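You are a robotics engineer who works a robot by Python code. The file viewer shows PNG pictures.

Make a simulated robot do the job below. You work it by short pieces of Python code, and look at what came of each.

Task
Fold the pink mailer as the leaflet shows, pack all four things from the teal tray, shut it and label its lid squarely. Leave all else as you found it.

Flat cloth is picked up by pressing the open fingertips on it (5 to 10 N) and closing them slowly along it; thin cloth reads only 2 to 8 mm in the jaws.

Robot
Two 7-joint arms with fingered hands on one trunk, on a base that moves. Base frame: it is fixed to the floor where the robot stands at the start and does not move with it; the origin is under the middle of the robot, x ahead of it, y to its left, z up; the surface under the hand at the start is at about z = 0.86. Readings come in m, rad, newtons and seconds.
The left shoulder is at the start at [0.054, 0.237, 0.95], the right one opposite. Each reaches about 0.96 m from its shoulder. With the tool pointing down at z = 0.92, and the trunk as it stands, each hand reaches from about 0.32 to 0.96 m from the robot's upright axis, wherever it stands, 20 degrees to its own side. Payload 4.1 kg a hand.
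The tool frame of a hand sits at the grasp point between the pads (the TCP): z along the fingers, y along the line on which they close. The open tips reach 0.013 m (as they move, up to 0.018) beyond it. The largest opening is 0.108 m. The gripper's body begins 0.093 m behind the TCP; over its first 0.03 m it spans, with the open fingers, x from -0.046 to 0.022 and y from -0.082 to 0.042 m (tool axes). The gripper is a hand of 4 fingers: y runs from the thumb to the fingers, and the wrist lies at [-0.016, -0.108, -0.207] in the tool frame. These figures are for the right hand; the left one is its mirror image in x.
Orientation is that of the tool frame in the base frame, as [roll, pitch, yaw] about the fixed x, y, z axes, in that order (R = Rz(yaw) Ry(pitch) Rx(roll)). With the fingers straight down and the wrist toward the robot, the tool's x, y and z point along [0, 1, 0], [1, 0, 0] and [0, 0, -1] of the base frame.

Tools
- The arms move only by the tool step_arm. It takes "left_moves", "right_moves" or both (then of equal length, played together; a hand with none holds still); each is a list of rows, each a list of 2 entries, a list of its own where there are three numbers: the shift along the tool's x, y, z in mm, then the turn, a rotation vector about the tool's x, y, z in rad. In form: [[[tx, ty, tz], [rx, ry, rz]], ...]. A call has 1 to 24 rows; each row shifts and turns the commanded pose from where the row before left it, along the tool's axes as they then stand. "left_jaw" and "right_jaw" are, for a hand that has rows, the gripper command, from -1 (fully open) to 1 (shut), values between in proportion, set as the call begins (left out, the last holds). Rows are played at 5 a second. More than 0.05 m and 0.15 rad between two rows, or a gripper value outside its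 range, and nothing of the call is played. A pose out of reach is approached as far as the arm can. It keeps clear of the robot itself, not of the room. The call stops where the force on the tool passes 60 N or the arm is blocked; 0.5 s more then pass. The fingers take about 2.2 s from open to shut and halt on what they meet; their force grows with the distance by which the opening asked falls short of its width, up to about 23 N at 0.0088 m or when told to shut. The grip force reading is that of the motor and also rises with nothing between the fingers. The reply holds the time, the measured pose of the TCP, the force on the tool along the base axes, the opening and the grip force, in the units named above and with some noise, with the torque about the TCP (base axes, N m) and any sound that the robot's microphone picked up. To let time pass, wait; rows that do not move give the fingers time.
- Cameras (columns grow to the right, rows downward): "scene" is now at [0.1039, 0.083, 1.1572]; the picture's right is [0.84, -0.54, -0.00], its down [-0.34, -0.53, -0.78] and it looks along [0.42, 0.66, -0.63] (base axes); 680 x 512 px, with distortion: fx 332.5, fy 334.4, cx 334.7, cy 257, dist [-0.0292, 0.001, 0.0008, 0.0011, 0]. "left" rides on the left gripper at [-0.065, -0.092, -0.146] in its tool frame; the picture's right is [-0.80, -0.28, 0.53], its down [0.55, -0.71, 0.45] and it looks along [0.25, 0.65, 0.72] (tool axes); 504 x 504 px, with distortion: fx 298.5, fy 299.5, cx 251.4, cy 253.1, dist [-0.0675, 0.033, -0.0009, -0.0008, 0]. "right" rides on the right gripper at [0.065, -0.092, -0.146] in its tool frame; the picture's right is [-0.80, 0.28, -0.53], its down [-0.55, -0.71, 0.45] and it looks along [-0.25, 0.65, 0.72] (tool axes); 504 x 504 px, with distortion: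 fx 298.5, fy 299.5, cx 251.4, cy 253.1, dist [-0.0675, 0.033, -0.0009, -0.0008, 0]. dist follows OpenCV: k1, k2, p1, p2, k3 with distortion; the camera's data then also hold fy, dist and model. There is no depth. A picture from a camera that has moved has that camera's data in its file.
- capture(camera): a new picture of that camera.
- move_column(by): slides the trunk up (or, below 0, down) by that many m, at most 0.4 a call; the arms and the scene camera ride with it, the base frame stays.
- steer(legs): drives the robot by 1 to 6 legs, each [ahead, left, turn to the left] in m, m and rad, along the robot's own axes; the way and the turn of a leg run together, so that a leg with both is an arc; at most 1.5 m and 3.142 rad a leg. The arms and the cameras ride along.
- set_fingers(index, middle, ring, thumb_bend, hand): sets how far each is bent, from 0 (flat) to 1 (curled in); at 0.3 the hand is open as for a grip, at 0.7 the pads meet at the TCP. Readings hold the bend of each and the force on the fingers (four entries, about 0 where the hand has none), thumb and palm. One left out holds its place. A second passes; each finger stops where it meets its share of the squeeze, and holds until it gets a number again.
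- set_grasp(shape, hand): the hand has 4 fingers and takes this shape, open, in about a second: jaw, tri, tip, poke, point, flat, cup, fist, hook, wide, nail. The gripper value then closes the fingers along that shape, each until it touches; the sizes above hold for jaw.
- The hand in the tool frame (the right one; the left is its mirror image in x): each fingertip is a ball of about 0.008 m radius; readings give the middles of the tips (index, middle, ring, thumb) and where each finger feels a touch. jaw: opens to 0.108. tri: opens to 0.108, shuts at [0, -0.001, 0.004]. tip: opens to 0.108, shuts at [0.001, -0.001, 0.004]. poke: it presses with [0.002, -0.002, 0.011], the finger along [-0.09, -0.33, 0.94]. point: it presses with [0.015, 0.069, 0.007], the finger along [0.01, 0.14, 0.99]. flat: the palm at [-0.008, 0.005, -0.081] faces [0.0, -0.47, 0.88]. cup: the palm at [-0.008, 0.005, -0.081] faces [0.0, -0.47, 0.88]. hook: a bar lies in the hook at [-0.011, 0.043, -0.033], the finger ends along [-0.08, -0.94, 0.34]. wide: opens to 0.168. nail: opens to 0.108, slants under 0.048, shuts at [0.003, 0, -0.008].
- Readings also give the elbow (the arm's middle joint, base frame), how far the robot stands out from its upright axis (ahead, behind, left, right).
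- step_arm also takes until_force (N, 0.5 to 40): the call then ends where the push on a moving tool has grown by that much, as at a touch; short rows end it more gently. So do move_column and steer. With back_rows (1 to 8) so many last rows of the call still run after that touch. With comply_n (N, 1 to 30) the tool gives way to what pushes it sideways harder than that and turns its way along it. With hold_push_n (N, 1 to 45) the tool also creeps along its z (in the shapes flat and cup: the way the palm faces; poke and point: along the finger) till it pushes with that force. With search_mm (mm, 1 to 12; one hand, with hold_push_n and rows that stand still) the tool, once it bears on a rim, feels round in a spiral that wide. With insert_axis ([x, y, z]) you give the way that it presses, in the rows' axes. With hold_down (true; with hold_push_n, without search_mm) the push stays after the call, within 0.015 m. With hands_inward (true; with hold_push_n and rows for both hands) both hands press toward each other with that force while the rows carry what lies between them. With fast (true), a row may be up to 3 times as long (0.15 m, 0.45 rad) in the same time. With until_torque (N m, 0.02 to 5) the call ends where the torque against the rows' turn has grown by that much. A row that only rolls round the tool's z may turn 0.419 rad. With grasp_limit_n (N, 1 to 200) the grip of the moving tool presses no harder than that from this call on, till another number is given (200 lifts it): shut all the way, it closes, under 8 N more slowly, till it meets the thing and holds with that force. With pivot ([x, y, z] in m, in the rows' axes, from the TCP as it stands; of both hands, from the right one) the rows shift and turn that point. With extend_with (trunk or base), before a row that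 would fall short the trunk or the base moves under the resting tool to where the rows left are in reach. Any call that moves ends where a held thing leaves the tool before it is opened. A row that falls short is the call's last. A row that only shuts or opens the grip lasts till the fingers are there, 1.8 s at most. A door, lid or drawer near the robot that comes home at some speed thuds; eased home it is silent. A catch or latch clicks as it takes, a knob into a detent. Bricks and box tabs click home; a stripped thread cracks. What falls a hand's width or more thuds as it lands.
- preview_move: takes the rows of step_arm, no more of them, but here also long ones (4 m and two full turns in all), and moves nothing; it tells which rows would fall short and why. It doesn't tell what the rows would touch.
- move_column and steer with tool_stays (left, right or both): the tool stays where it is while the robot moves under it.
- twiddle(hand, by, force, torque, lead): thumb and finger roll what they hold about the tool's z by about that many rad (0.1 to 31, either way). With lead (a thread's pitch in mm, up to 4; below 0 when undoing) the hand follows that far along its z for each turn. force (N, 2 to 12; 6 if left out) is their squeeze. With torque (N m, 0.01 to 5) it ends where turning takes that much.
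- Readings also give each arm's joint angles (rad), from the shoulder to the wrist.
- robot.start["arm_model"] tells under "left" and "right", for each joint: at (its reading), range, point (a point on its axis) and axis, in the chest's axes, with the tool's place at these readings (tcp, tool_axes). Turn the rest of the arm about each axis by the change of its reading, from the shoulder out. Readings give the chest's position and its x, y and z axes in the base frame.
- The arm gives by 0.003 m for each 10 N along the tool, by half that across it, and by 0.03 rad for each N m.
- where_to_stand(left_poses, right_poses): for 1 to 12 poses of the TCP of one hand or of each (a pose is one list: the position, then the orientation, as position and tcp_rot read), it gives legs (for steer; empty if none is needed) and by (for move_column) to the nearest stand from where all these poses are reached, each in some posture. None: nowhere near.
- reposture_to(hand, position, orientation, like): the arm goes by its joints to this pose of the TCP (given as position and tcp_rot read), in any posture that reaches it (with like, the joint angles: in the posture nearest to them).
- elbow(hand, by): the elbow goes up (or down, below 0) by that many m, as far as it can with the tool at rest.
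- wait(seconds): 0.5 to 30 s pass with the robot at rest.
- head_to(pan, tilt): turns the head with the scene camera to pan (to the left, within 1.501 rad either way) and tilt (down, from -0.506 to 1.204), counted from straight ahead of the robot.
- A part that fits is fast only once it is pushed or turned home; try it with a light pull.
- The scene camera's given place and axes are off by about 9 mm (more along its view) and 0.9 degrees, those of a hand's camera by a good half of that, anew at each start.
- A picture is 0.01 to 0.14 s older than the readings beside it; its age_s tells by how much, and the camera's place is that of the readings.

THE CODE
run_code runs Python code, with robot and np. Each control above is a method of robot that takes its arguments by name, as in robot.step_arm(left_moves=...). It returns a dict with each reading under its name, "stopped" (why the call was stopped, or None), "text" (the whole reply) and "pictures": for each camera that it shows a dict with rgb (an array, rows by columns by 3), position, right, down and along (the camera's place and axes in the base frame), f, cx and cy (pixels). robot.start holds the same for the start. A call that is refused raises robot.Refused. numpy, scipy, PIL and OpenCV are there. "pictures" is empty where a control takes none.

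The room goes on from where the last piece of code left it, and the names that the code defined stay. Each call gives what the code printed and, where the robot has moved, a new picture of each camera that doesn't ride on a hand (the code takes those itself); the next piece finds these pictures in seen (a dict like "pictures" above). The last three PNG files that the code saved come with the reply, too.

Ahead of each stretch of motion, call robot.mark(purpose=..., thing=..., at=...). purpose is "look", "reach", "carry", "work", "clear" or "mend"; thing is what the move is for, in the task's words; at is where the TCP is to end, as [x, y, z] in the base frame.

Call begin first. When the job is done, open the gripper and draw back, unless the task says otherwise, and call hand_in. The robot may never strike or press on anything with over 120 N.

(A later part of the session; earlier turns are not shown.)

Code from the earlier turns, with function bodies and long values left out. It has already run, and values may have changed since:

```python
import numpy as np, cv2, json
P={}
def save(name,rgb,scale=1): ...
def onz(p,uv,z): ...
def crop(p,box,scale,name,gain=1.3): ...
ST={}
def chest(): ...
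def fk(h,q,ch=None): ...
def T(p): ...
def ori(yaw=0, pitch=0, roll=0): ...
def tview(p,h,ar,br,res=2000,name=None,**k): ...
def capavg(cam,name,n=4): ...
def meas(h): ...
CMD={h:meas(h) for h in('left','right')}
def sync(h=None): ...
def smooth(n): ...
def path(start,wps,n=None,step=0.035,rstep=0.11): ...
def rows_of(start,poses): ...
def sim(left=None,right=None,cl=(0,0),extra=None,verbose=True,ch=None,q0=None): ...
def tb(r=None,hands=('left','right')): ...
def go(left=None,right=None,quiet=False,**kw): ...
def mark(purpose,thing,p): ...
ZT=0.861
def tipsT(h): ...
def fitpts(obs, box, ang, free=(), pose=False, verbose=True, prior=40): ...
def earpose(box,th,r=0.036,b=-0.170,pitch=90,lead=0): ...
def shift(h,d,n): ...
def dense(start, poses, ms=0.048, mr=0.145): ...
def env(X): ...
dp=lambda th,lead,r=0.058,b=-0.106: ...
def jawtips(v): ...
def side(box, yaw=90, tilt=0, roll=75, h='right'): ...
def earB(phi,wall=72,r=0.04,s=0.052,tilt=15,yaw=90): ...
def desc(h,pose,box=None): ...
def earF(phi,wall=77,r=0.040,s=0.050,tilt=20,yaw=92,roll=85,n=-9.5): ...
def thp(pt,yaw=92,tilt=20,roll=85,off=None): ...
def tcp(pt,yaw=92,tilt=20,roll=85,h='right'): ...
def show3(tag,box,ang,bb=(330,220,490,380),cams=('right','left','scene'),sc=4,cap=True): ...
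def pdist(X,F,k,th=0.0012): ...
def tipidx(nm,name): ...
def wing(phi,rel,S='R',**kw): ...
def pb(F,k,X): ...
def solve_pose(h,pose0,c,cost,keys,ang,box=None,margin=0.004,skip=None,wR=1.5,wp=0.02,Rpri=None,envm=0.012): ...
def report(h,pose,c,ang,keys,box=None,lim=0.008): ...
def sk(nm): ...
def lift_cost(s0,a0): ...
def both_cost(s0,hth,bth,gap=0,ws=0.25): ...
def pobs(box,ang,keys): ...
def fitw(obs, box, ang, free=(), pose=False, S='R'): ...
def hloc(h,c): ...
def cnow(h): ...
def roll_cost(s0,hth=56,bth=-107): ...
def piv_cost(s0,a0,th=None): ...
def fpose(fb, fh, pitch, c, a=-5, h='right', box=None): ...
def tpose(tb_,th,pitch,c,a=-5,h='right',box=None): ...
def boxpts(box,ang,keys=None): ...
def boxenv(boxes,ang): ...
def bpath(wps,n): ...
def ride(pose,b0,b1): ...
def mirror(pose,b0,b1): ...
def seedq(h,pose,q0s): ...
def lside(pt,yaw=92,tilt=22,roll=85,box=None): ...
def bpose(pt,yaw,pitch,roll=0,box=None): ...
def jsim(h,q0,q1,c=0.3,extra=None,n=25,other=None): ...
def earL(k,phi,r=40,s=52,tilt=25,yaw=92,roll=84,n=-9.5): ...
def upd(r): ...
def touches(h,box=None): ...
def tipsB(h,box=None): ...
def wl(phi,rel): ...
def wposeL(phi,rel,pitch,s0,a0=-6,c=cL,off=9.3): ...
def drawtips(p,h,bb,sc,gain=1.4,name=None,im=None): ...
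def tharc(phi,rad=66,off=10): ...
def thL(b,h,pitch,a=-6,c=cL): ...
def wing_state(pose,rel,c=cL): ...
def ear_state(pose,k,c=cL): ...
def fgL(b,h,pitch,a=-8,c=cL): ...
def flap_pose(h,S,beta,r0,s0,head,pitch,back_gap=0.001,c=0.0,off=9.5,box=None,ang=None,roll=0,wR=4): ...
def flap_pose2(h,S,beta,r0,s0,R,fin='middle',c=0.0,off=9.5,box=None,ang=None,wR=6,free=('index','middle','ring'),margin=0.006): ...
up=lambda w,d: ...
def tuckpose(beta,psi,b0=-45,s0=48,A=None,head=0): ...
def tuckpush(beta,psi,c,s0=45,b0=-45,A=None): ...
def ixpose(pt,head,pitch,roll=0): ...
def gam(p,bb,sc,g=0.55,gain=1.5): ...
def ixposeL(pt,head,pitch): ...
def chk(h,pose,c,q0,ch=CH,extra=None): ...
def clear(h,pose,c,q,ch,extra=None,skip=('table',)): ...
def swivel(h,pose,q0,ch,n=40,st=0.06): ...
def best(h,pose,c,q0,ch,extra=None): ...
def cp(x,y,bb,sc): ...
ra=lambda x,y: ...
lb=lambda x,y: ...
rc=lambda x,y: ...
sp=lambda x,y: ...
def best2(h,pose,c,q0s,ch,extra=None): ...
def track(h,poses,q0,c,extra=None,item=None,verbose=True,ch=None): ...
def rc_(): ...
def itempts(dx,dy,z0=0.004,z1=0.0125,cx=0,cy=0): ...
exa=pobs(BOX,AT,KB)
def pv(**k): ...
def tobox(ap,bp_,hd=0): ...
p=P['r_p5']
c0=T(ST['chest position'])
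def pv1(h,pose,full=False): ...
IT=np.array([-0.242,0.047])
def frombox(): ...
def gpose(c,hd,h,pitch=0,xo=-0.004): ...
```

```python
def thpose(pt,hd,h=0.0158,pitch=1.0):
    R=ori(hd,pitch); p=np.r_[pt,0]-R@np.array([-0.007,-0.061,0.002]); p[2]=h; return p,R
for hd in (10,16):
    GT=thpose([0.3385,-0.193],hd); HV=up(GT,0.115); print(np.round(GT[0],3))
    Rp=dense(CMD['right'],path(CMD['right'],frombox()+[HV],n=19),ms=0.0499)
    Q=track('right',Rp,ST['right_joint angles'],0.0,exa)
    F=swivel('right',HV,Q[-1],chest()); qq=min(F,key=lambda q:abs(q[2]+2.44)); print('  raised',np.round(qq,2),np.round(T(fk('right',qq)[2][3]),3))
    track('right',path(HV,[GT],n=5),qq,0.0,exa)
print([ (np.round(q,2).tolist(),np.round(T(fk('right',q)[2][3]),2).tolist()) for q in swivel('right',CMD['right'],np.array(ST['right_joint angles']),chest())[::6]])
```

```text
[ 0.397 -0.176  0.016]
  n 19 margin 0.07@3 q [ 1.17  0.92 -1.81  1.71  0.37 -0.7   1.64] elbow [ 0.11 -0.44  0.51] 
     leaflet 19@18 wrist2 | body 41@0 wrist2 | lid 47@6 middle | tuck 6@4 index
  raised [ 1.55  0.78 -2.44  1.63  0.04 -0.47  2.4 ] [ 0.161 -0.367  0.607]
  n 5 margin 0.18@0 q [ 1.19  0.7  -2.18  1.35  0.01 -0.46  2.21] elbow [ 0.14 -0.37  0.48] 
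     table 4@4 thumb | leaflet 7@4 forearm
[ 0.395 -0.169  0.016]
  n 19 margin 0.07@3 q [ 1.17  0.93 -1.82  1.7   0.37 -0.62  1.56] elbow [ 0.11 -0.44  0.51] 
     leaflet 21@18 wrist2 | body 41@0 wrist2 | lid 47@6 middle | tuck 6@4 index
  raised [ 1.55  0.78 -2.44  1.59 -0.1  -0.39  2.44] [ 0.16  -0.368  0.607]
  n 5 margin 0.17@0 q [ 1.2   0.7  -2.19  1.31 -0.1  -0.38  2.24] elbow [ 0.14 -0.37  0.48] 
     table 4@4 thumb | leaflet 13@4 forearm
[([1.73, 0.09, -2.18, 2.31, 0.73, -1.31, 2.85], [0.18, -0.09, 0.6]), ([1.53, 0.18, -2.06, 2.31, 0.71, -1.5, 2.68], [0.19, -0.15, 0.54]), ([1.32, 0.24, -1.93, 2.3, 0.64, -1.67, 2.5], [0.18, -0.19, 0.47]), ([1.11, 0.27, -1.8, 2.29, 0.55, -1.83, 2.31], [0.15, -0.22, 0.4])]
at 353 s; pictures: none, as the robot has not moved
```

```python
cD=0.8; L_,rad_,nm_=hloc('right',cD); fo=(L_[tipidx(nm_,'index')]+L_[tipidx(nm_,'middle')])/2
def fgpose(pt,hd,pitch):
    R=ori(hd,pitch); return np.array(pt)-R@fo,R
def frombox(): return [(np.array([0.040,0.092,0.20]),ori(-4,-15)),(np.array([0.064,0.095,0.284]),ori(-10,-20)),(np.array([0.19,0.055,0.298]),ori(-8,-16)),(np.array([0.325,-0.07,0.25]),ori(-2,-20))]
for pt in (-22,-28):
    D0=fgpose((0.373,-0.192,0.0215),0,pt); HV=up(D0,0.06); D1=fgpose((0.467,-0.192,0.0215),0,-12)
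    Rp=dense(CMD['right'],path(CMD['right'],frombox()+[HV],n=20),ms=0.0499)
    Q=track('right',Rp,ST['right_joint angles'],cD,exa)
    print(' default'); track('right',path(HV,[D0],n=3)+path(D0,[D1],n=6),Q[-1],cD,exa)
    F=swivel('right',HV,Q[-1],chest()); qq=min(F,key=lambda q:abs(q[2]+2.4)); print('  raised',np.round(qq,2),np.round(T(fk('right',qq)[2][3]),3))
    Q=track('right',path(HV,[D0],n=3)+path(D0,[D1],n=6),qq,cD,exa)
    GT=gpose([0.466,-0.192],0,0.0158); track('right',path(D1,[up(GT,0.02),GT],n=6),Q[-1],0.39,exa)
```

```text
n 20 margin 0.07@3 q [ 1.22  0.84 -1.8   1.62  1.05 -0.83  1.32] elbow [ 0.13 -0.41  0.51] 
     leaflet 52@19 wrist2 | body 41@0 wrist2 | tuck 23@0 index
 default
  n 9 margin 0.77@0 q [ 1.08  0.63 -1.7   1.17  0.92 -0.67  1.21] elbow [ 0.13 -0.35  0.44] 
     table 13@5 middle | leaflet 27@2 forearm
  raised [ 1.56  0.69 -2.39  1.62  1.1  -0.42  1.64] [ 0.174 -0.336  0.6  ]
  n 9 margin 0.22@0 q [ 1.24  0.6  -2.06  1.18  1.   -0.48  1.43] elbow [ 0.16 -0.33  0.48] 
     table 13@5 middle | leaflet 36@2 forearm
  n 6 margin 0.54@0 q [ 1.04  0.62 -1.81  1.13  0.45 -0.54  1.66] elbow [ 0.13 -0.36  0.42] 
     table 3@5 index | leaflet 17@5 forearm
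  n 20 margin 0.07@3 q [ 1.25  0.8  -1.78  1.53  1.26 -0.87  1.15] elbow [ 0.14 -0.39  0.52] 
     body 41@0 wrist2 | tuck 23@0 index
 default
  n 9 margin 0.79@0 q [ 1.07  0.63 -1.69  1.17  0.92 -0.67  1.21] elbow [ 0.13 -0.35  0.43] 
     table 13@5 middle | leaflet 48@8 forearm
  raised [ 1.6   0.61 -2.41  1.53  1.57 -0.41  1.27] [ 0.183 -0.303  0.606]
  n 9 margin 0.19@0 q [ 1.25  0.59 -2.09  1.18  1.01 -0.46  1.45] elbow [ 0.16 -0.33  0.48] 
     table 13@5 middle
  n 6 margin 0.52@0 q [ 1.05  0.62 -1.83  1.13  0.45 -0.54  1.68] elbow [ 0.13 -0.36  0.42] 
     table 3@5 index | leaflet 18@5 forearm
at 353 s; pictures: none, as the robot has not moved
```

```python
r=robot.head_to(pan=0.0,tilt=0.86); upd(r)
cD=0.72; L_,rad_,nm_=hloc('right',cD); fo=(L_[tipidx(nm_,'index')]+L_[tipidx(nm_,'middle')])/2
D0=fgpose((0.373,-0.192,0.0215),0,-28); HV=up(D0,0.06)
Rp=dense(CMD['right'],path(CMD['right'],frombox()+[HV,up(D0,0.012)],n=22),ms=0.0499)
Q=track('right',Rp,ST['right_joint angles'],cD,exa)
mark('reach','yellow tape in the teal tray',D0[0])
if pv(right=Rp):
    r=go(right=Rp,right_jaw=2*cD-1); print(rc_(),np.round(tipsT('right')*1000,1))
    capavg('right','r_p6'); crop(P['r_p6'],(0,0,504,504),2,'r',gain=1.3)
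```

```text
n 22 margin 0.07@3 q [ 1.17  0.74 -1.78  1.44  1.22 -0.82  1.14] elbow [ 0.14 -0.38  0.48] 
     table 25@21 middle | leaflet 56@21 forearm | body 41@0 wrist2 | lid 59@7 index | tuck 23@0 index
every row is in reach
t 358.7 stopped None ["right joints allow a turn about the tool's z of: [1.571, -1.222]"]
   right [ 355.7 -192.8   47.1] err [ 1.1 -1.3 -0.7] [0.1 0.3 0.4] F [-0.2  0.8 -0.3] M [-0.01  0.   -0.05] gap 0.03 ff [0.0, 0.0, 0.0, 0.1, 0.0, 0.0] q [1.22, 0.74, -1.85, 1.45, 1.26, -0.78, 1.15]
{'leaflet': (59, 'forearm')} [[ 374.3 -184.6   32.8]
 [ 373.8 -202.8   32.2]
 [ 376.1 -220.7   35.9]
 [ 333.3 -193.4   56.3]]
at 359 s; pictures: scene, r.png
```

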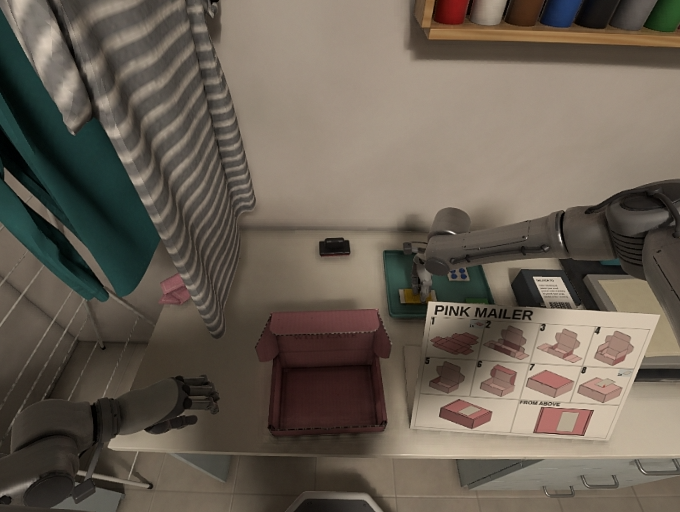

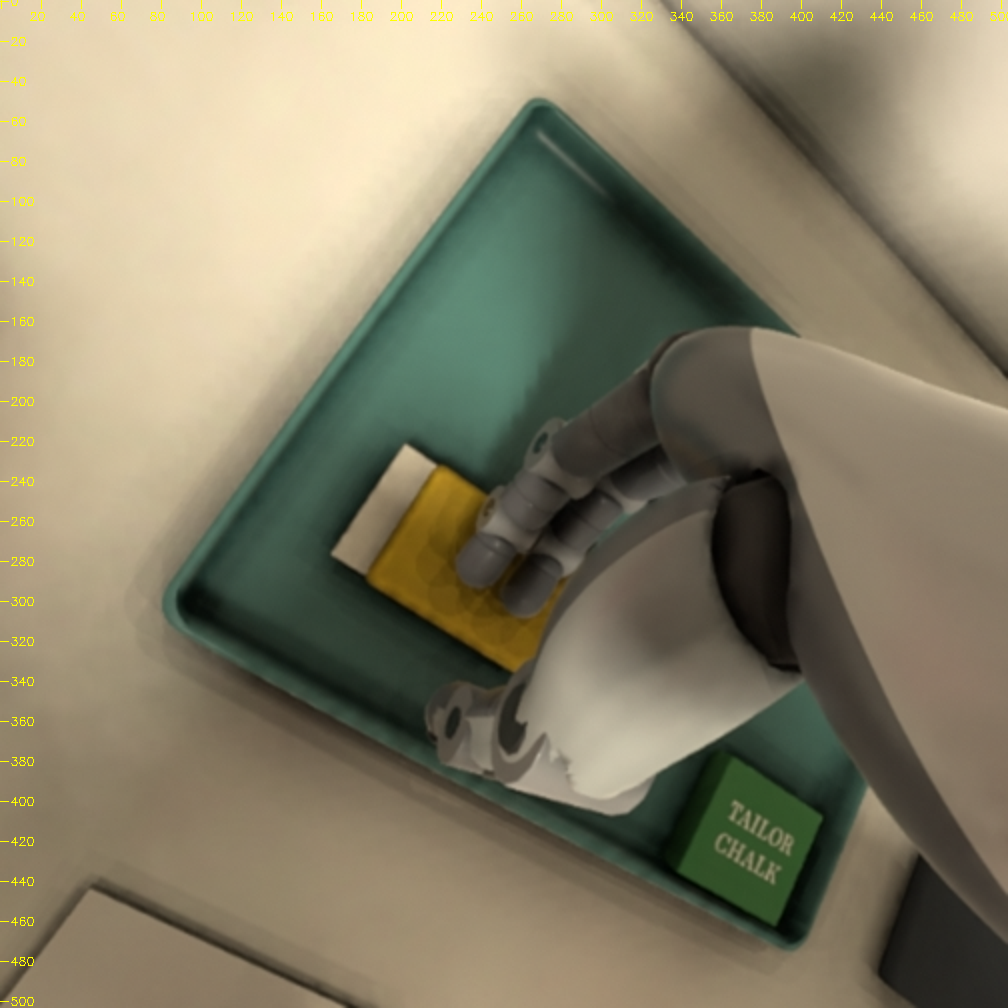

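```python
mark('work','yellow tape in the teal tray',fgpose((0.467,-0.192,0.0215),0,-12)[0])
r=go(right=path(CMD['right'],[up(D0,-0.004)],n=4),until_force=2.0); print(np.round(tipsT('right')*1000,1),ST.get('right_touch'))
t0=tipsT('right')[:2].mean(0)
Rp=[fgpose(t0+np.array([0.093*s,0,0]),0,-28+16*s) for s in smooth(10)]
Q=track('right',Rp,ST['right_joint angles'],cD,exa)
r=go(right=Rp,hold_push_n=3); print(rc_(),np.round(tipsT('right')*1000,1))
capavg('right','r_p7'); crop(P['r_p7'],(0,0,504,504),2,'r',gain=1.3);
```

```text
t 360.1 stopped stopped in row 4 (right hand): the force on the tool changed by as much as was asked; the commanded pose now lies on the row's line, as far along as the tool got ["right joints allow a turn about the tool's z of: [1.396, -1.222]", "stopped in row 4 (right hand): the force on the tool changed by as much as was asked; the commanded pose now lies on the row's line, as far along as the tool got"]
   right [ 354.3 -191.5   35.6] err [-0.3 -0.   3.8] [0.1 0.2 0.4] F [ 0.6 -0.7  1.8] M [ 0.   -0.04  0.  ] gap 0.0297 ff [1.8, 0.0, 0.0, 0.0, 0.0, 0.1] q [1.2, 0.72, -1.85, 1.42, 1.25, -0.77, 1.15]
[[ 371.7 -182.1   21.4]
 [ 372.4 -201.5   20.7]
 [ 374.8 -219.4   24.5]
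 [ 331.9 -192.1   44.8]] [[0.0036, 0.0241, 0.0127], None, None, None]
  n 10 margin 0.73@0 q [ 1.08  0.65 -1.71  1.21  0.89 -0.68  1.25] elbow [ 0.14 -0.36  0.44] 
     table 12@0 middle | leaflet 46@9 forearm
t 362.6 stopped None ["right joints allow a turn about the tool's z of: [1.222, -0.349]"]
   right [ 439.3 -190.3   18.7] err [ -4.1   1.  -11. ] [ 0.1  0.  -0. ] F [-0.9  0.6  3.5] M [-0.   -0.01  0.02] gap 0.0297 ff [2.7, 0.4, 0.1, 0.0, 0.0, 0.0] q [1.11, 0.64, -1.8, 1.21, 0.88, -0.62, 1.32]
{'leaflet': (42, 'forearm')} [[ 457.5 -182.1   11.2]
 [ 459.5 -200.4   11. ]
 [ 461.8 -218.3   13.7]
 [ 415.2 -190.6   21.3]]
at 363 s; pictures: scene, r.png
```

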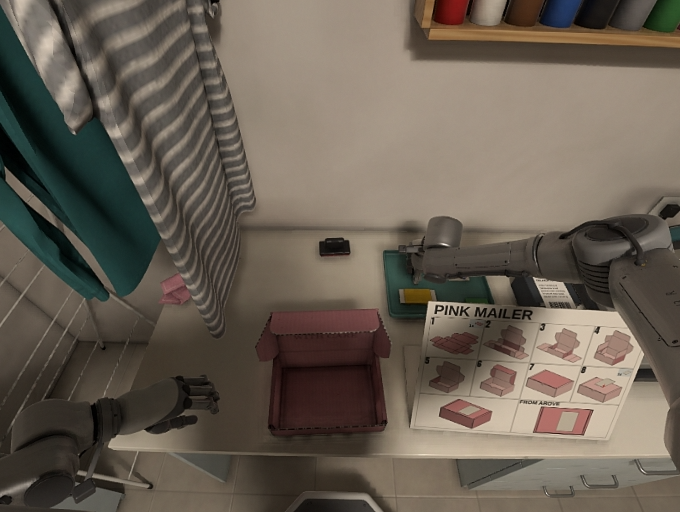

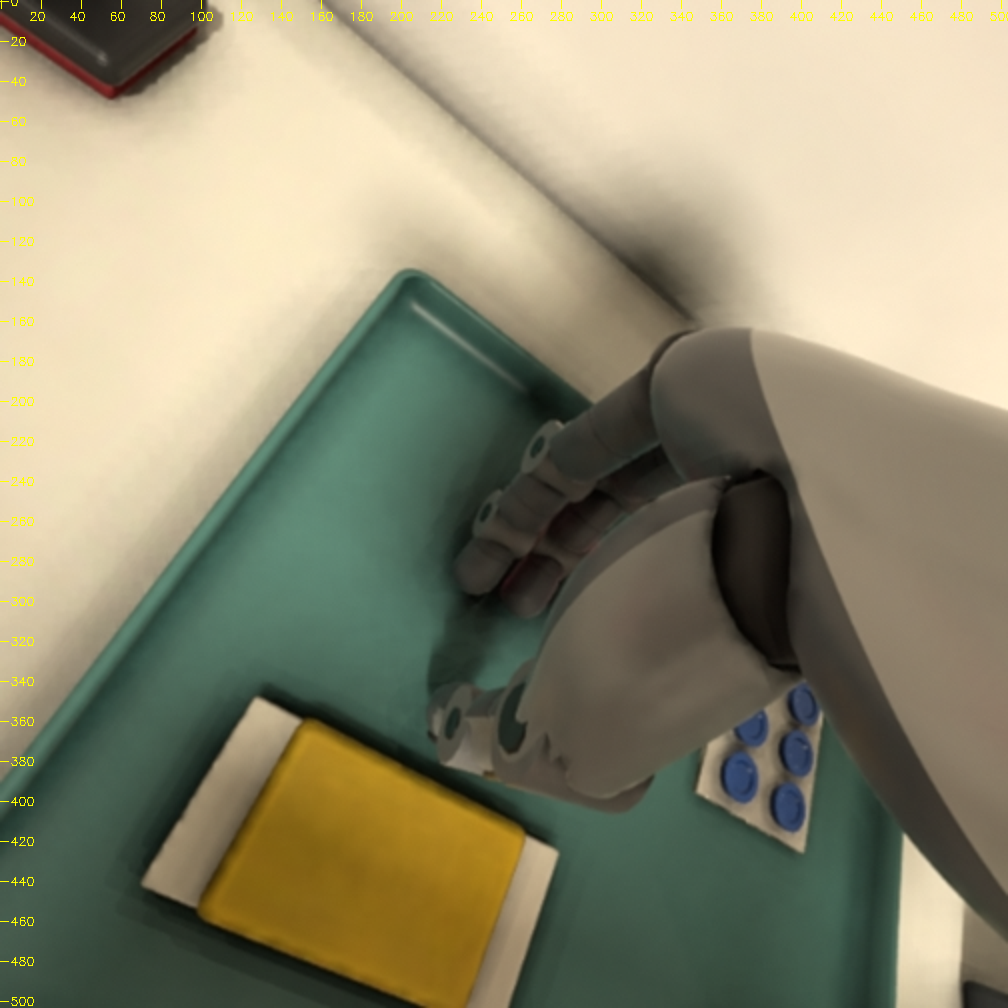

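```python
sync('right'); q0=np.array(ST['right_joint angles'])
for uv in ((128,347.5),(278.5,425),(69,441.5)): print(np.round(T(onz(P['r_p7'],uv,ZT+0.009))*1000,1))
for hd in (22,30):
    G0=thpose([0.338,-0.191],hd,h=0.0172); G1=thpose([0.388,-0.192],2,h=0.0172)
    H1=(np.array([0.44,-0.18,0.06]),ori(hd*0.6,-3))
    Q=track('right',path(CMD['right'],[H1],n=5),q0,0.2,exa)
    F=swivel('right',H1,Q[-1],chest()); qq=min(F,key=lambda q:abs(q[2]+2.46)); print('  raised',np.round(qq,2),np.round(T(fk('right',qq)[2][3]),3),'from',np.round(T(fk('right',Q[-1])[2][3]),3))
    Rp=path(H1,[up(G0,0.028),G0],n=6); Q=track('right',Rp,qq,0,exa); print(np.round(G0[0],3))
    Q=track('right',path(G0,[G1],n=6),Q[-1],0,exa)
```

```text
[[ 396.8 -143.9    9. ]]
[[ 397.  -244.4    9. ]]
[[ 351.5 -143.6    9. ]]
  n 5 margin 0.78@0 q [ 1.07  0.76 -1.71  1.37  0.59 -0.55  1.3 ] elbow [ 0.12 -0.4   0.45] 
     table 3@0 middle | leaflet 33@4 forearm
  raised [ 1.41  0.63 -2.44  1.23 -0.   -0.19  2.45] [ 0.172 -0.332  0.537] from [ 0.12  -0.398  0.45 ]
  n 6 margin 0.17@0 q [ 1.18  0.72 -2.15  1.3  -0.17 -0.31  2.18] elbow [ 0.14 -0.38  0.47] 
     table 5@5 thumb | leaflet 15@5 forearm
[ 0.392 -0.162  0.017]
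  n 6 margin 0.41@2 q [ 1.19  0.63 -2.13  1.21  0.27 -0.46  2.07] elbow [ 0.15 -0.35  0.46] 
     table 5@4 thumb | leaflet 16@0 forearm
  n 5 margin 0.78@0 q [ 1.08  0.76 -1.74  1.36  0.64 -0.48  1.21] elbow [ 0.12 -0.4   0.45] 
     table 3@0 middle | leaflet 36@4 forearm
  raised [ 1.4   0.62 -2.43  1.11 -0.48 -0.05  2.85] [ 0.172 -0.332  0.533] from [ 0.121 -0.398  0.454]
  n 6 margin 0.14@0 q [ 1.19  0.71 -2.16  1.21 -0.55 -0.15  2.47] elbow [ 0.14 -0.38  0.47] 
     table 5@5 thumb | leaflet 36@5 forearm
[ 0.387 -0.154  0.017]
  n 6 margin 0.22@4 q [ 1.28  0.58 -2.34  1.18  0.17 -0.39  2.37] elbow [ 0.16 -0.33  0.48] 
     table 5@0 thumb | leaflet 38@0 forearm
at 363 s; pictures: none, as the robot has not moved
```

```python
def thpose(pt,hd,h=0.0172,pitch=0.5,c=0.167):
    R=ori(hd,pitch); p=np.r_[pt,0]-R@np.array([-0.007*(1-c),-0.061+0.052*c,0.002]); p[2]=h; return p,R
G0=thpose([0.3385,-0.196],30); G1=thpose([0.398,-0.194],6)
H1=(np.array([0.425,-0.172,0.058]),ori(24,-2))
mark('reach','yellow tape in the teal tray',G0[0])
Rp=path(CMD['right'],[up(CMD['right'],0.02),H1],n=6); Q=track('right',Rp,q0,0.2,exa)
r=go(right=Rp,right_jaw=-0.667); print(rc_())
r=robot.elbow(hand='right',by=0.09); upd(r); tb(r,('right',)); print(np.round(T(ST['right_elbow']),3),rc_())
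Rp=path(H1,[up(G0,0.024),G0],n=5); Q=track('right',Rp,ST['right_joint angles'],0.167,exa)
Q=track('right',path(G0,[G1],n=6),Q[-1],0.167,exa)
```

```text
n 6 margin 0.78@0 q [ 1.06  0.78 -1.73  1.4   0.59 -0.44  1.15] elbow [ 0.11 -0.41  0.45] 
     table 16@0 middle | leaflet 25@5 forearm
t 364.3 stopped None ["right joints allow a turn about the tool's z of: [2.269, -1.222]"]
   right [ 425.6 -174.    56.8] err [ 0.6 -2.  -1.2] [-0.2 -0.2 -0.3] F [-0.  -0.1 -0.2] M [0.02 0.01 0.  ] gap 0.0941 ff [0.0, 0.1, 0.0, 0.0, 0.1, 0.0] q [1.06, 0.79, -1.74, 1.41, 0.56, -0.44, 1.19]
{'leaflet': (24, 'forearm')}
t 366.1 stopped None ['right hand out of reach, approached as far as the arm can: row 1']
   right [ 426.1 -173.9   56.6] err [ 1.1 -1.9 -1.4] [-0.2 -0.2 -0.3] F [-0.  -0.6 -0.3] M [-0.02 -0.01 -0.01] gap 0.0941 ff [0.0, 0.0, 0.0, 0.1, 0.0, 0.2] q [1.35, 0.69, -2.32, 1.2, -0.37, -0.11, 2.54]
[ 0.16  -0.356  0.526] {}
  n 5 margin 0.26@0 q [ 1.17  0.74 -2.12  1.25 -0.44 -0.17  2.31] elbow [ 0.13 -0.39  0.47] 
     table 5@4 index | leaflet 25@4 forearm
  n 6 margin 0.30@4 q [ 1.24  0.6  -2.27  1.16  0.15 -0.35  2.26] elbow [ 0.16 -0.34  0.48] 
     table 5@0 index | leaflet 27@0 forearm
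at 366 s; pictures: scene
```

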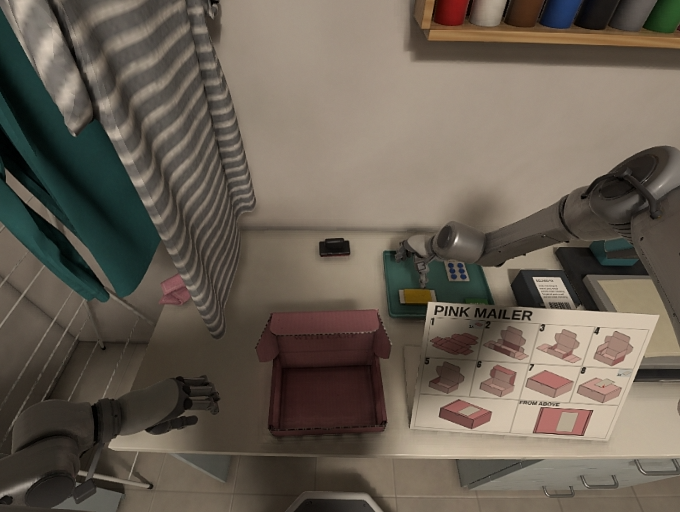

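```python
r=go(right=Rp[:3]); print(rc_(),np.round(tipsT('right')*1000,1))
cl=clear('right',meas('right'),0.167,np.array(ST['right_joint angles']),chest())['leaflet'][0]
if cl>0.03:
    r=go(right=Rp[3:],until_force=4); print(rc_(),np.round(tipsT('right')*1000,1))
capavg('right','r_p8'); crop(P['r_p8'],(0,0,504,504),2,'r',gain=1.3);
```

```text
t 367.2 stopped None ["right joints allow a turn about the tool's z of: [2.793, -1.396]"]
   right [ 381.8 -165.9   42.7] err [ 0.7 -1.  -0.1] [-0.  -0.2 -0.2] F [-0.1  0.3  0.1] M [-0.02  0.01 -0.03] gap 0.0941 ff [0.0, 0.0, 0.0, 0.0, 0.0, 0.0] q [1.26, 0.76, -2.22, 1.31, -0.5, -0.19, 2.46]
{'leaflet': (44, 'forearm')} [[ 423.6 -132.7   38.5]
 [ 432.3 -147.9   38.9]
 [ 441.1 -164.    43.2]
 [ 338.8 -197.1   39.3]]
t 368.6 stopped None ["right joints allow a turn about the tool's z of: [2.618, -1.222]"]
   right [ 379.8 -165.8   16. ] err [-1.1 -1.  -1.2] [-0.1  0.  -0.6] F [-0.5  0.2  0.9] M [-0.01 -0.05  0.03] gap 0.0935 ff [0.0, 1.1, 0.0, 0.0, 0.0, 0.1] q [1.18, 0.74, -2.15, 1.24, -0.52, -0.17, 2.43]
{'leaflet': (28, 'forearm')} [[ 421.6 -132.7   11.8]
 [ 430.4 -148.9   12.8]
 [ 439.  -164.    16.4]
 [ 336.7 -197.    12.6]]
at 369 s; pictures: scene, r.png
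```

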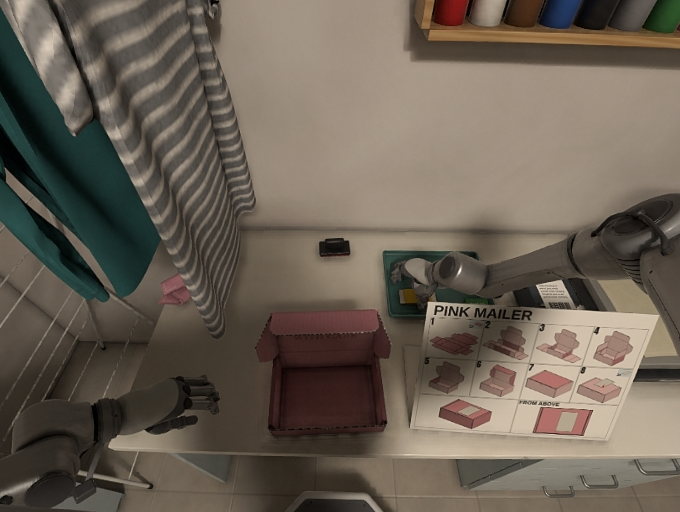

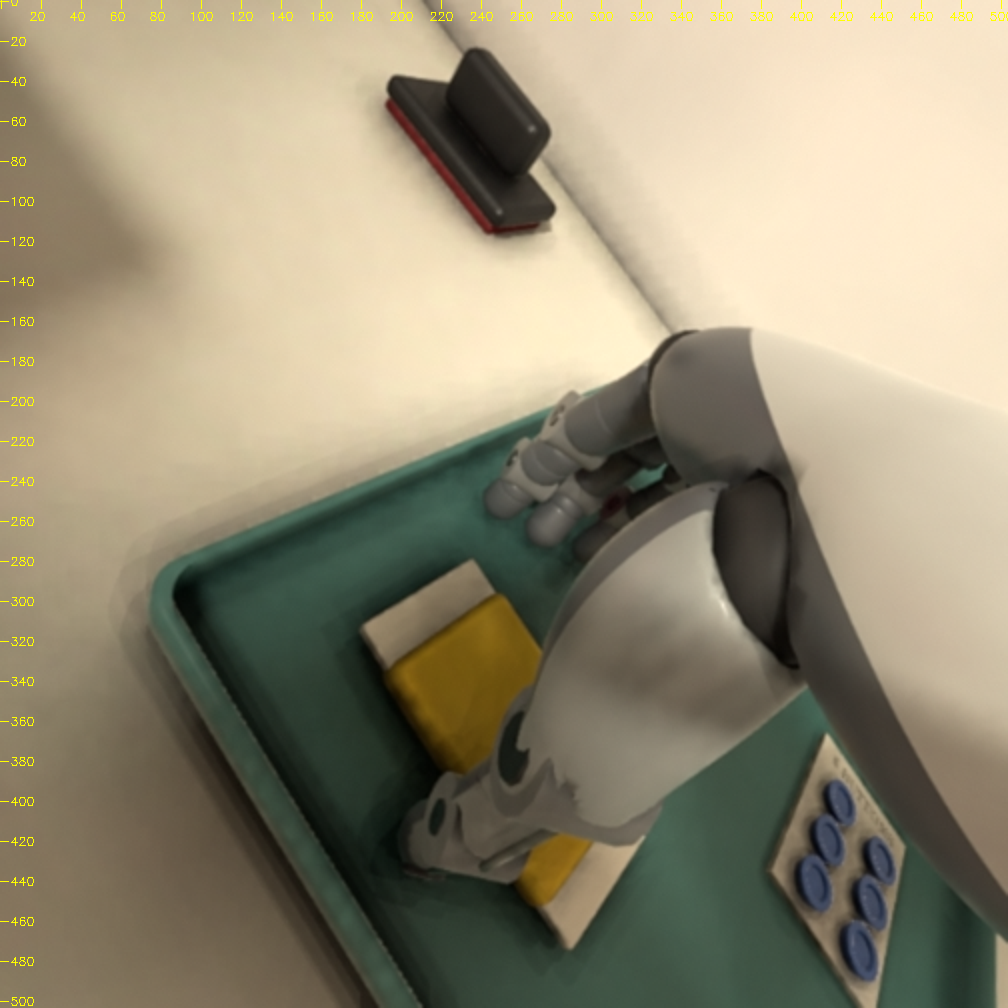

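```python
import inspect
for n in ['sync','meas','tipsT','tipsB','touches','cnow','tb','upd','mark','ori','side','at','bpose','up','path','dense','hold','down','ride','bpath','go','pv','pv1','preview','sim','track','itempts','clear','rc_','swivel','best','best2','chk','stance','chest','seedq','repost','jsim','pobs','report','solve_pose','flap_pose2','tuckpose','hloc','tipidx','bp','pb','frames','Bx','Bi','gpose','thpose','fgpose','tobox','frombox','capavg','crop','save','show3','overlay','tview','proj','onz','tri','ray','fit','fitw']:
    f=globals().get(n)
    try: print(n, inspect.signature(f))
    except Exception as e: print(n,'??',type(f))
print(G0,G1)
print(meas('right'))
print(tipsT('right'))
```

```text
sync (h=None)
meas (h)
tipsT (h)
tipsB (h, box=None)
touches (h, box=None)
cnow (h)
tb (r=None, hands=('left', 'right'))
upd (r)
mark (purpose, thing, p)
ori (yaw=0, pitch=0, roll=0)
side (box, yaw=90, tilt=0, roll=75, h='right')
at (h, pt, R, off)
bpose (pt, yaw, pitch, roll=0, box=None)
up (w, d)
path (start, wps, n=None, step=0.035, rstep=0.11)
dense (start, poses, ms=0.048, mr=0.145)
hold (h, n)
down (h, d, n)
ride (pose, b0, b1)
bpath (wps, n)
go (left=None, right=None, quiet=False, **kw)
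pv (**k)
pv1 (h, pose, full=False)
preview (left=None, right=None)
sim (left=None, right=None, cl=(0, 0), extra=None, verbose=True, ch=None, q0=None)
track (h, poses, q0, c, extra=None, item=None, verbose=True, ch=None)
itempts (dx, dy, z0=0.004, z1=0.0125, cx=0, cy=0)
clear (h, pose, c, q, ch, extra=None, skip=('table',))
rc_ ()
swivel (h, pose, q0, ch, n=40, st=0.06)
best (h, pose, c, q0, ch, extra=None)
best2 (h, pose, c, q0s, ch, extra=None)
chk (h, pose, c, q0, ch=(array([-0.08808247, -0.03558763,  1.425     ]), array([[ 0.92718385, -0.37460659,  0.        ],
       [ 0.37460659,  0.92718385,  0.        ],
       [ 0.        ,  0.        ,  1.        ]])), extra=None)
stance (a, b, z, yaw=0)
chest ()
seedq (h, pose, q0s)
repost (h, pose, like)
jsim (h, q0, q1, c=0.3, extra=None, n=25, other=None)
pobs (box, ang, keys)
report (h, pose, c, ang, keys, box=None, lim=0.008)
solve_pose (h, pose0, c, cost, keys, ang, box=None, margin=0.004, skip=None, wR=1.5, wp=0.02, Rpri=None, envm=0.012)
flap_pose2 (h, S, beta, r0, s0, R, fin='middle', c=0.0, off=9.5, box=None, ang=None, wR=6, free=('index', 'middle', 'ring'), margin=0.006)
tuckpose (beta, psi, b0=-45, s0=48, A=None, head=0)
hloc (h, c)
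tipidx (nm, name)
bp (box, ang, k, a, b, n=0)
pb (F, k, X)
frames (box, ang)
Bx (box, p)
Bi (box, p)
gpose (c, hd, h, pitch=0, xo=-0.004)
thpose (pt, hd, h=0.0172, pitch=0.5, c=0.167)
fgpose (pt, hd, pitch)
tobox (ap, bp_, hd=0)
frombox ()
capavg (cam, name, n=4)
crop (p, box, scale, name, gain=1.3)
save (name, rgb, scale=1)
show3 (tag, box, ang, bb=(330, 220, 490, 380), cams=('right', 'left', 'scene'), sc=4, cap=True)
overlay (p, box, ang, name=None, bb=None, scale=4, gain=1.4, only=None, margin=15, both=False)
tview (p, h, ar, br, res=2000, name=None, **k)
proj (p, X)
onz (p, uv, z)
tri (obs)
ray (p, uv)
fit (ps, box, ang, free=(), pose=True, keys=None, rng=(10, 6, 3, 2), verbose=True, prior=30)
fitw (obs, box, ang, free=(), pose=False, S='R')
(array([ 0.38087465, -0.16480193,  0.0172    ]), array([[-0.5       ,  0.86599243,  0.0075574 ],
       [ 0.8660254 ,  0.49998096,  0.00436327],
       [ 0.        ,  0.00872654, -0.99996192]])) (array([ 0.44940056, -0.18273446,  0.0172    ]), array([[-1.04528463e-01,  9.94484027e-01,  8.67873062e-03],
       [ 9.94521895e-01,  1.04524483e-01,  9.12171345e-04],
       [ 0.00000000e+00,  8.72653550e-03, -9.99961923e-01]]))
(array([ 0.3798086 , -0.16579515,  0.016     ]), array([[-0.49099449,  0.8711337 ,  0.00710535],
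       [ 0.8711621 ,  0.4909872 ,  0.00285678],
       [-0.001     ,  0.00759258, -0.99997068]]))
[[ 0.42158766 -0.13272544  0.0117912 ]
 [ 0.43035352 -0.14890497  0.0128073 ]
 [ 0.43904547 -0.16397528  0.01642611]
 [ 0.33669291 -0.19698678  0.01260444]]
at 369 s; pictures: none, as the robot has not moved
```

```python
capavg('right','r_t0',4); capavg('scene','s_t0',4)
save('r_t0.png',P['r_t0']['rgb'],2)
save('s_t0.png',P['s_t0']['rgb'],2)
```

```text
at 369 s; pictures: r_t0.png.png, s_t0.png.png
```

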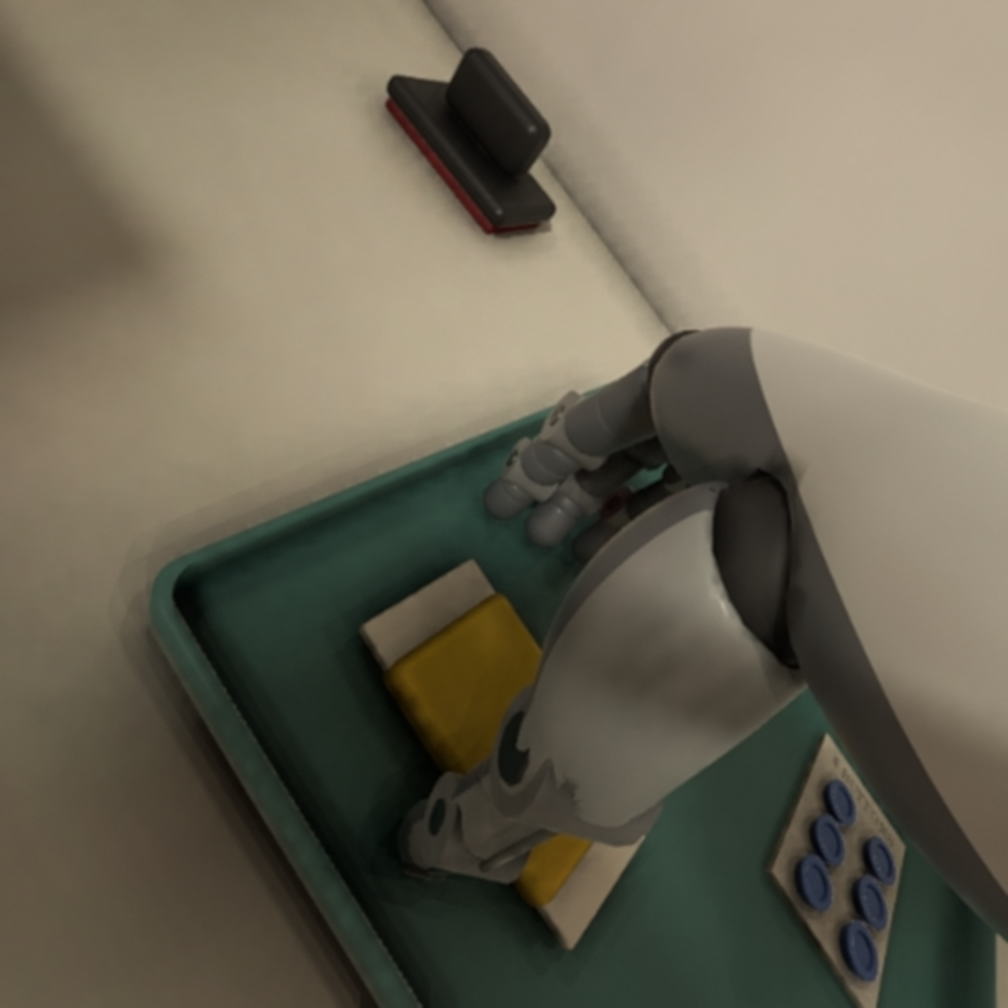

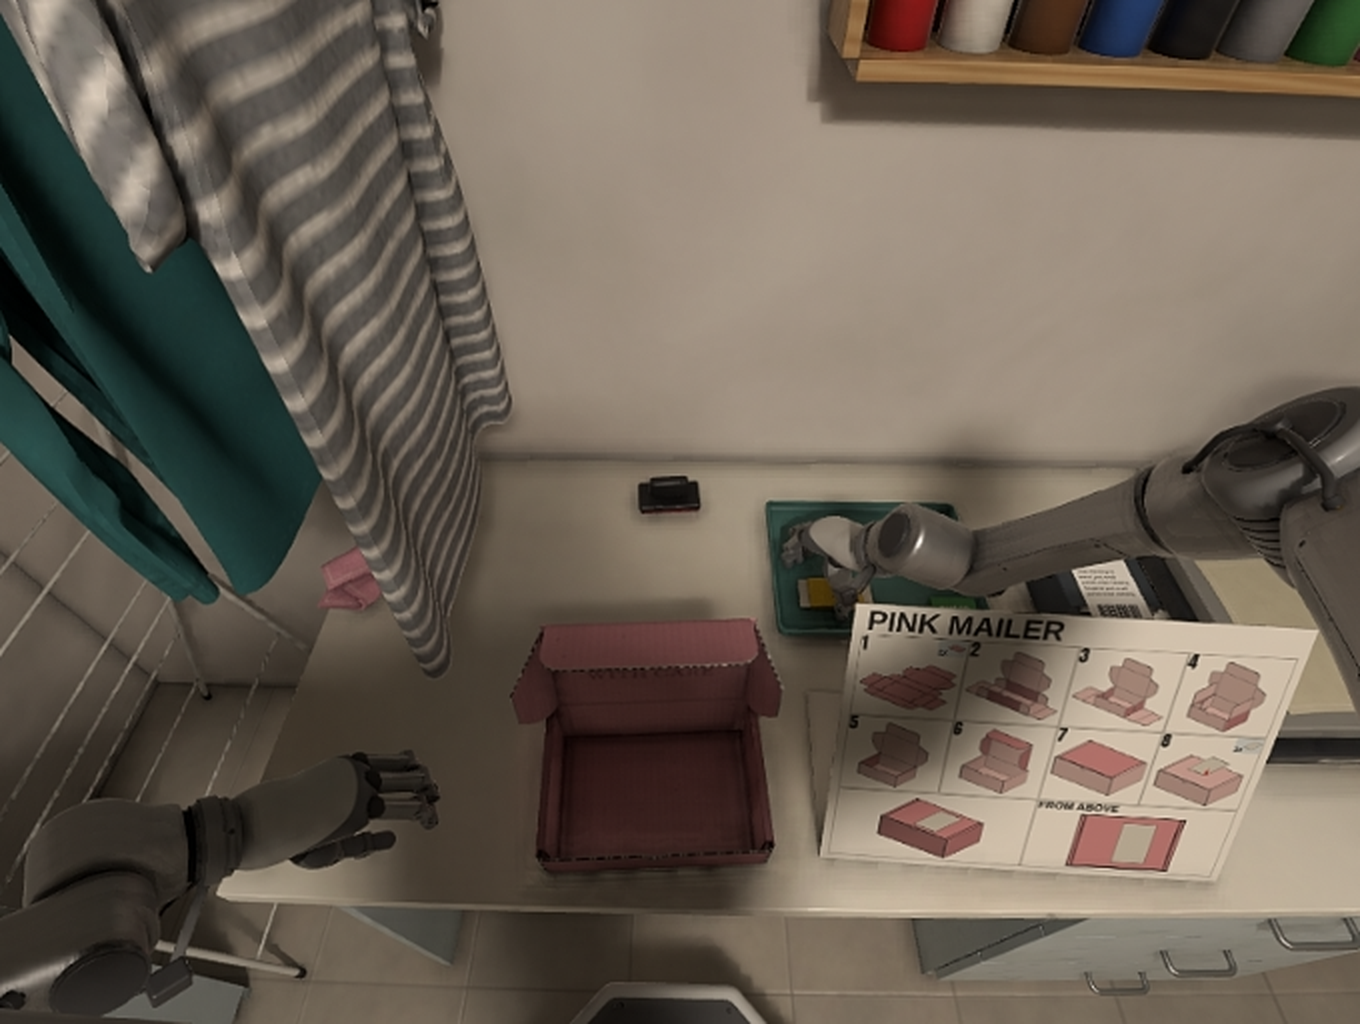

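```python
G1b=thpose([0.398,-0.194],6,h=0.018)
pp=path(CMD['right'],[G1b],n=6)
print(pv(right=pp))
print(rc_())
print(sim(right=pp,cl=(0,0.167)))
```

```text
every row is in reach
True
{'leaflet': (28, 'forearm')}
  n 6 joint margin {'right': (np.float64(0.24), 5)} {'right': [1.27, 0.59, -2.32, 1.15, 0.11, -0.33, 2.34]}
   r:table 5@0 index | r:leaflet 33@0 forearm
{'left': array([-0.335,  1.279, -0.696,  2.34 ,  0.951, -0.134, -0.401]), 'right': array([ 1.26718022,  0.5889804 , -2.32303087,  1.14568383,  0.11038196,
       -0.32897593,  2.34344546])}
at 369 s; pictures: scene
```

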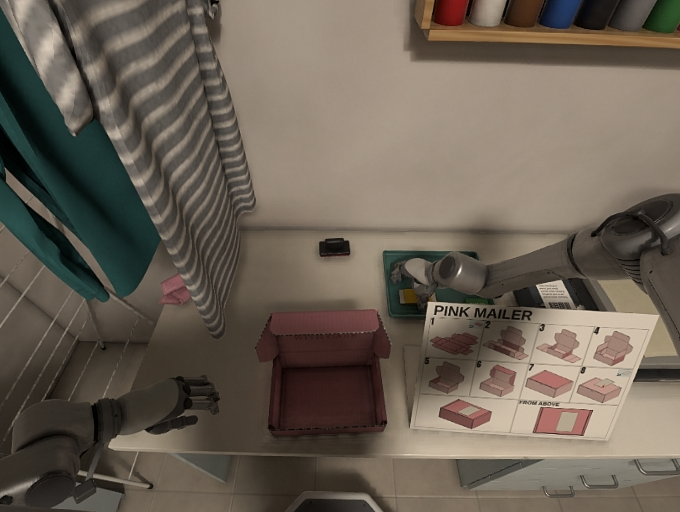

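```python
mark('work','yellow tape (slide it clear of the leaflet)',G1b[0])
r=go(right=pp)
print(rc_()); print(tipsT('right')); print(touches('right'))
capavg('right','r_t1',4)
save('r_t1',P['r_t1']['rgb'],2)
```

```text
t 370.4 stopped None ["right joints allow a turn about the tool's z of: [1.571, -1.047]"]
   right [ 448.8 -186.4   16.8] err [-0.6 -3.7 -1.2] [-0.  -0.1 -0.3] F [-0.5  0.4 -0.6] M [ 0.01 -0.04  0.  ] gap 0.0919 ff [0.1, 0.0, 0.1, 0.0, 0.1, 0.0] q [1.25, 0.61, -2.29, 1.16, 0.12, -0.35, 2.3]
{'leaflet': (46, 'forearm')}
[[ 0.50034897 -0.17292007  0.01274912]
 [ 0.50283386 -0.1896552   0.01297449]
 [ 0.50378281 -0.20855068  0.0173836 ]
 [ 0.39679836 -0.19770562  0.01324583]]
[]
at 370 s; pictures: scene, r_t1.png
```

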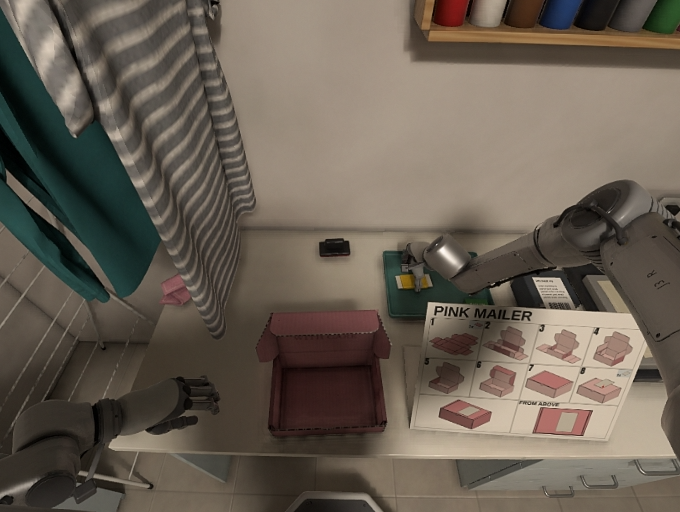

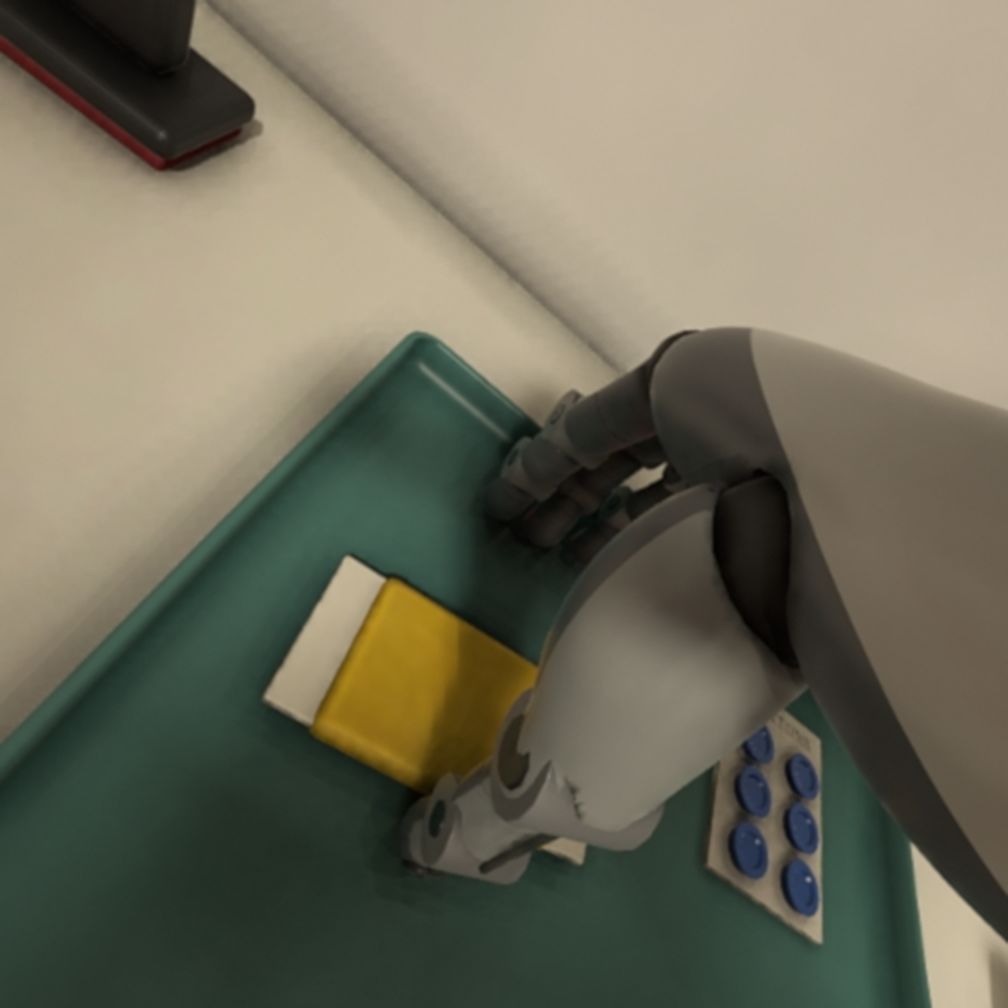

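```python
p=P['r_t1']
for nm,uv,h in [('card FL',(347,556),0.0085),('card NL',(263,697),0.0085),('card NR',(584,863),0.0085),('yel FL',(391,579),0.013),('yel NL',(312,733),0.010)]:
    print(nm,np.round(T(onz(p,np.array(uv)/2,ZT+h))*1000,1))
tview(p,0.008,(0.36,0.54),(-0.12,-0.30),res=4000,name='tv')
```

```text
card FL [[ 445.9 -140.6    8.5]]
card NL [[ 400.9 -144.6    8.5]]
card NR [[ 411.3 -246.9    8.5]]
yel FL [[ 445.9 -154.2   13. ]]
yel NL [[ 399.9 -159.2   10. ]]
Traceback (most recent call last):
  File "code225", line 5, in <module>
    tview(p,0.008,(0.36,0.54),(-0.12,-0.30),res=4000,name='tv')
    ~~~~~^^^^^^^^^^^^^^^^^^^^^^^^^^^^^^^^^^^^^^^^^^^^^^^^^^^^^^
  File "code14", line 20, in tview
    def tview(p,h,ar,br,res=2000,name=None,**k): return planeview(p,W([0,0,h]),RT[:,0],RT[:,1],ar,br,res,name=name,**k)
                                                        ~~~~~~~~~^^^^^^^^^^^^^^^^^^^^^^^^^^^^^^^^^^^^^^^^^^^^^^^^^^^^^^
  File "code14", line 7, in planeview
    im=cv2.remap(np.asarray(p['rgb'],np.float32),uv[:,0].reshape(X.shape),uv[:,1].reshape(X.shape),cv2.INTER_CUBIC)
cv2.error: OpenCV(4.12.0) /io/opencv/modules/imgproc/src/imgwarp.cpp:1703: error: (-215:Assertion failed) !_map1.empty() in function 'remap'
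at 370 s; pictures: none, as the robot has not moved
```

```python
for c in (0.167,0.3,0.45,0.583,0.65):
    H=hloc('right',c)
    if c==0.167: print(type(H), [np.shape(x) if not isinstance(x,list) else x[:3] for x in H] if isinstance(H,tuple) else np.shape(H))
    pts,rad,nm=H[:3]
    print(c,[np.round(pts[tipidx(nm,k)]*1000,1).tolist() for k in ('index','middle','ring','thumb')])
print(ST['text'] if 'text' in ST else ST.keys())
```

```text
<class 'tuple'> [(104, 3), (104,), (104,)]
0.167 [[9.0, 52.1, 4.0], [-10.0, 53.0, 4.0], [-28.0, 53.0, 0.0], [-5.8, -52.3, 2.2]]
0.3 [[9.0, 45.1, 4.0], [-10.0, 45.8, 4.0], [-28.0, 45.8, 0.0], [-4.9, -45.4, 2.3]]
0.45 [[9.0, 37.2, 4.0], [-10.0, 37.7, 4.0], [-28.0, 37.7, 0.0], [-3.9, -37.6, 2.5]]
0.583 [[9.0, 30.1, 4.0], [-10.0, 30.5, 4.0], [-28.0, 30.5, 0.0], [-2.9, -30.7, 2.6]]
0.65 [[9.0, 26.6, 4.0], [-10.0, 26.9, 4.0], [-28.0, 26.9, 0.0], [-2.4, -27.2, 2.6]]
dict_keys(['stopped', 'time', 'left_position', 'left_tcp_rot', 'left_force', 'left_ft_torque', 'left_finger_gap', 'left_grasp_force', 'left_shape', 'left_bend', 'left_finger forces', 'left_fingertips', 'left_joint angles', 'left_elbow', 'right_position', 'right_tcp_rot', 'right_force', 'right_ft_torque', 'right_finger_gap', 'right_grasp_force', 'right_shape', 'right_bend', 'right_finger forces', 'right_fingertips', 'right_joint angles', 'right_elbow', 'trunk travel left (down, up)', 'robot x, y, heading', 'stands out', 'chest position', 'chest axes', 'head pan, tilt', 'arm_model', 'left hand out of reach, approached as far as the arm can', "left joints allow a turn about the tool's z of", "right joints allow a turn about the tool's z of", 'left_touch', 'right_touch', 'stopped in row 7 (left hand)', 'left_mean force', 'right_mean force', 'stopped in row 4 (right hand)', 'stopped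 in row 9 (left hand)', 'stopped in row 6 (right hand)', 'stopped in row 5 (left hand)', 'stopped in row 3 (left hand)', 'stopped in row 11 (left hand)', 'stopped in row 6 (left hand)', 'heard', 'stopped in row 8 (left hand)', 'stopped in row 5 (right hand)', 'stopped in row 11 (right hand)', 'right hand out of reach, approached as far as the arm can'])
at 370 s; pictures: none, as the robot has not moved
```

```python
def carry_path(start,ap,bp_,hd=0,first=None):
    w=[up(start,0.03)]+([first] if first is not None else [(np.array([0.44,-0.155,0.17]),ori(2,0))])+tobox(ap,bp_,hd)
    return dense(start,path(start,w,n=24),ms=0.0499)
st=(CMD['right'][0]-[0,0,0.001],CMD['right'][1])
cp=carry_path(st,-5,42)
print(len(cp))
q0=np.array(ST['right_joint angles'])
res=track('right',cp,q0,0.583,extra=exa,item=itempts(0.101,0.045))
print(pv(right=cp))
```

```text
25
  n 25 margin 0.08@17 q [ 1.31  0.13 -2.23  2.04  0.38 -1.53  2.6 ] elbow [ 0.17 -0.16  0.45] 
     table 25@0 index | leaflet 52@0 forearm | body 41@20 wrist2 | lid 28@24 ring | tuck 21@18 ring | back 35@24 ring | outL 56@24 index | topL 49@24 index | inL 49@24 index | front 30@23 thumb | item:tuck 27@15  | item:dustL 52@22  | item:outL 23@24  | item:topL 18@23  | item:inL 16@24  | item:front 43@22 
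every row is in reach
True
at 370 s; pictures: scene
```

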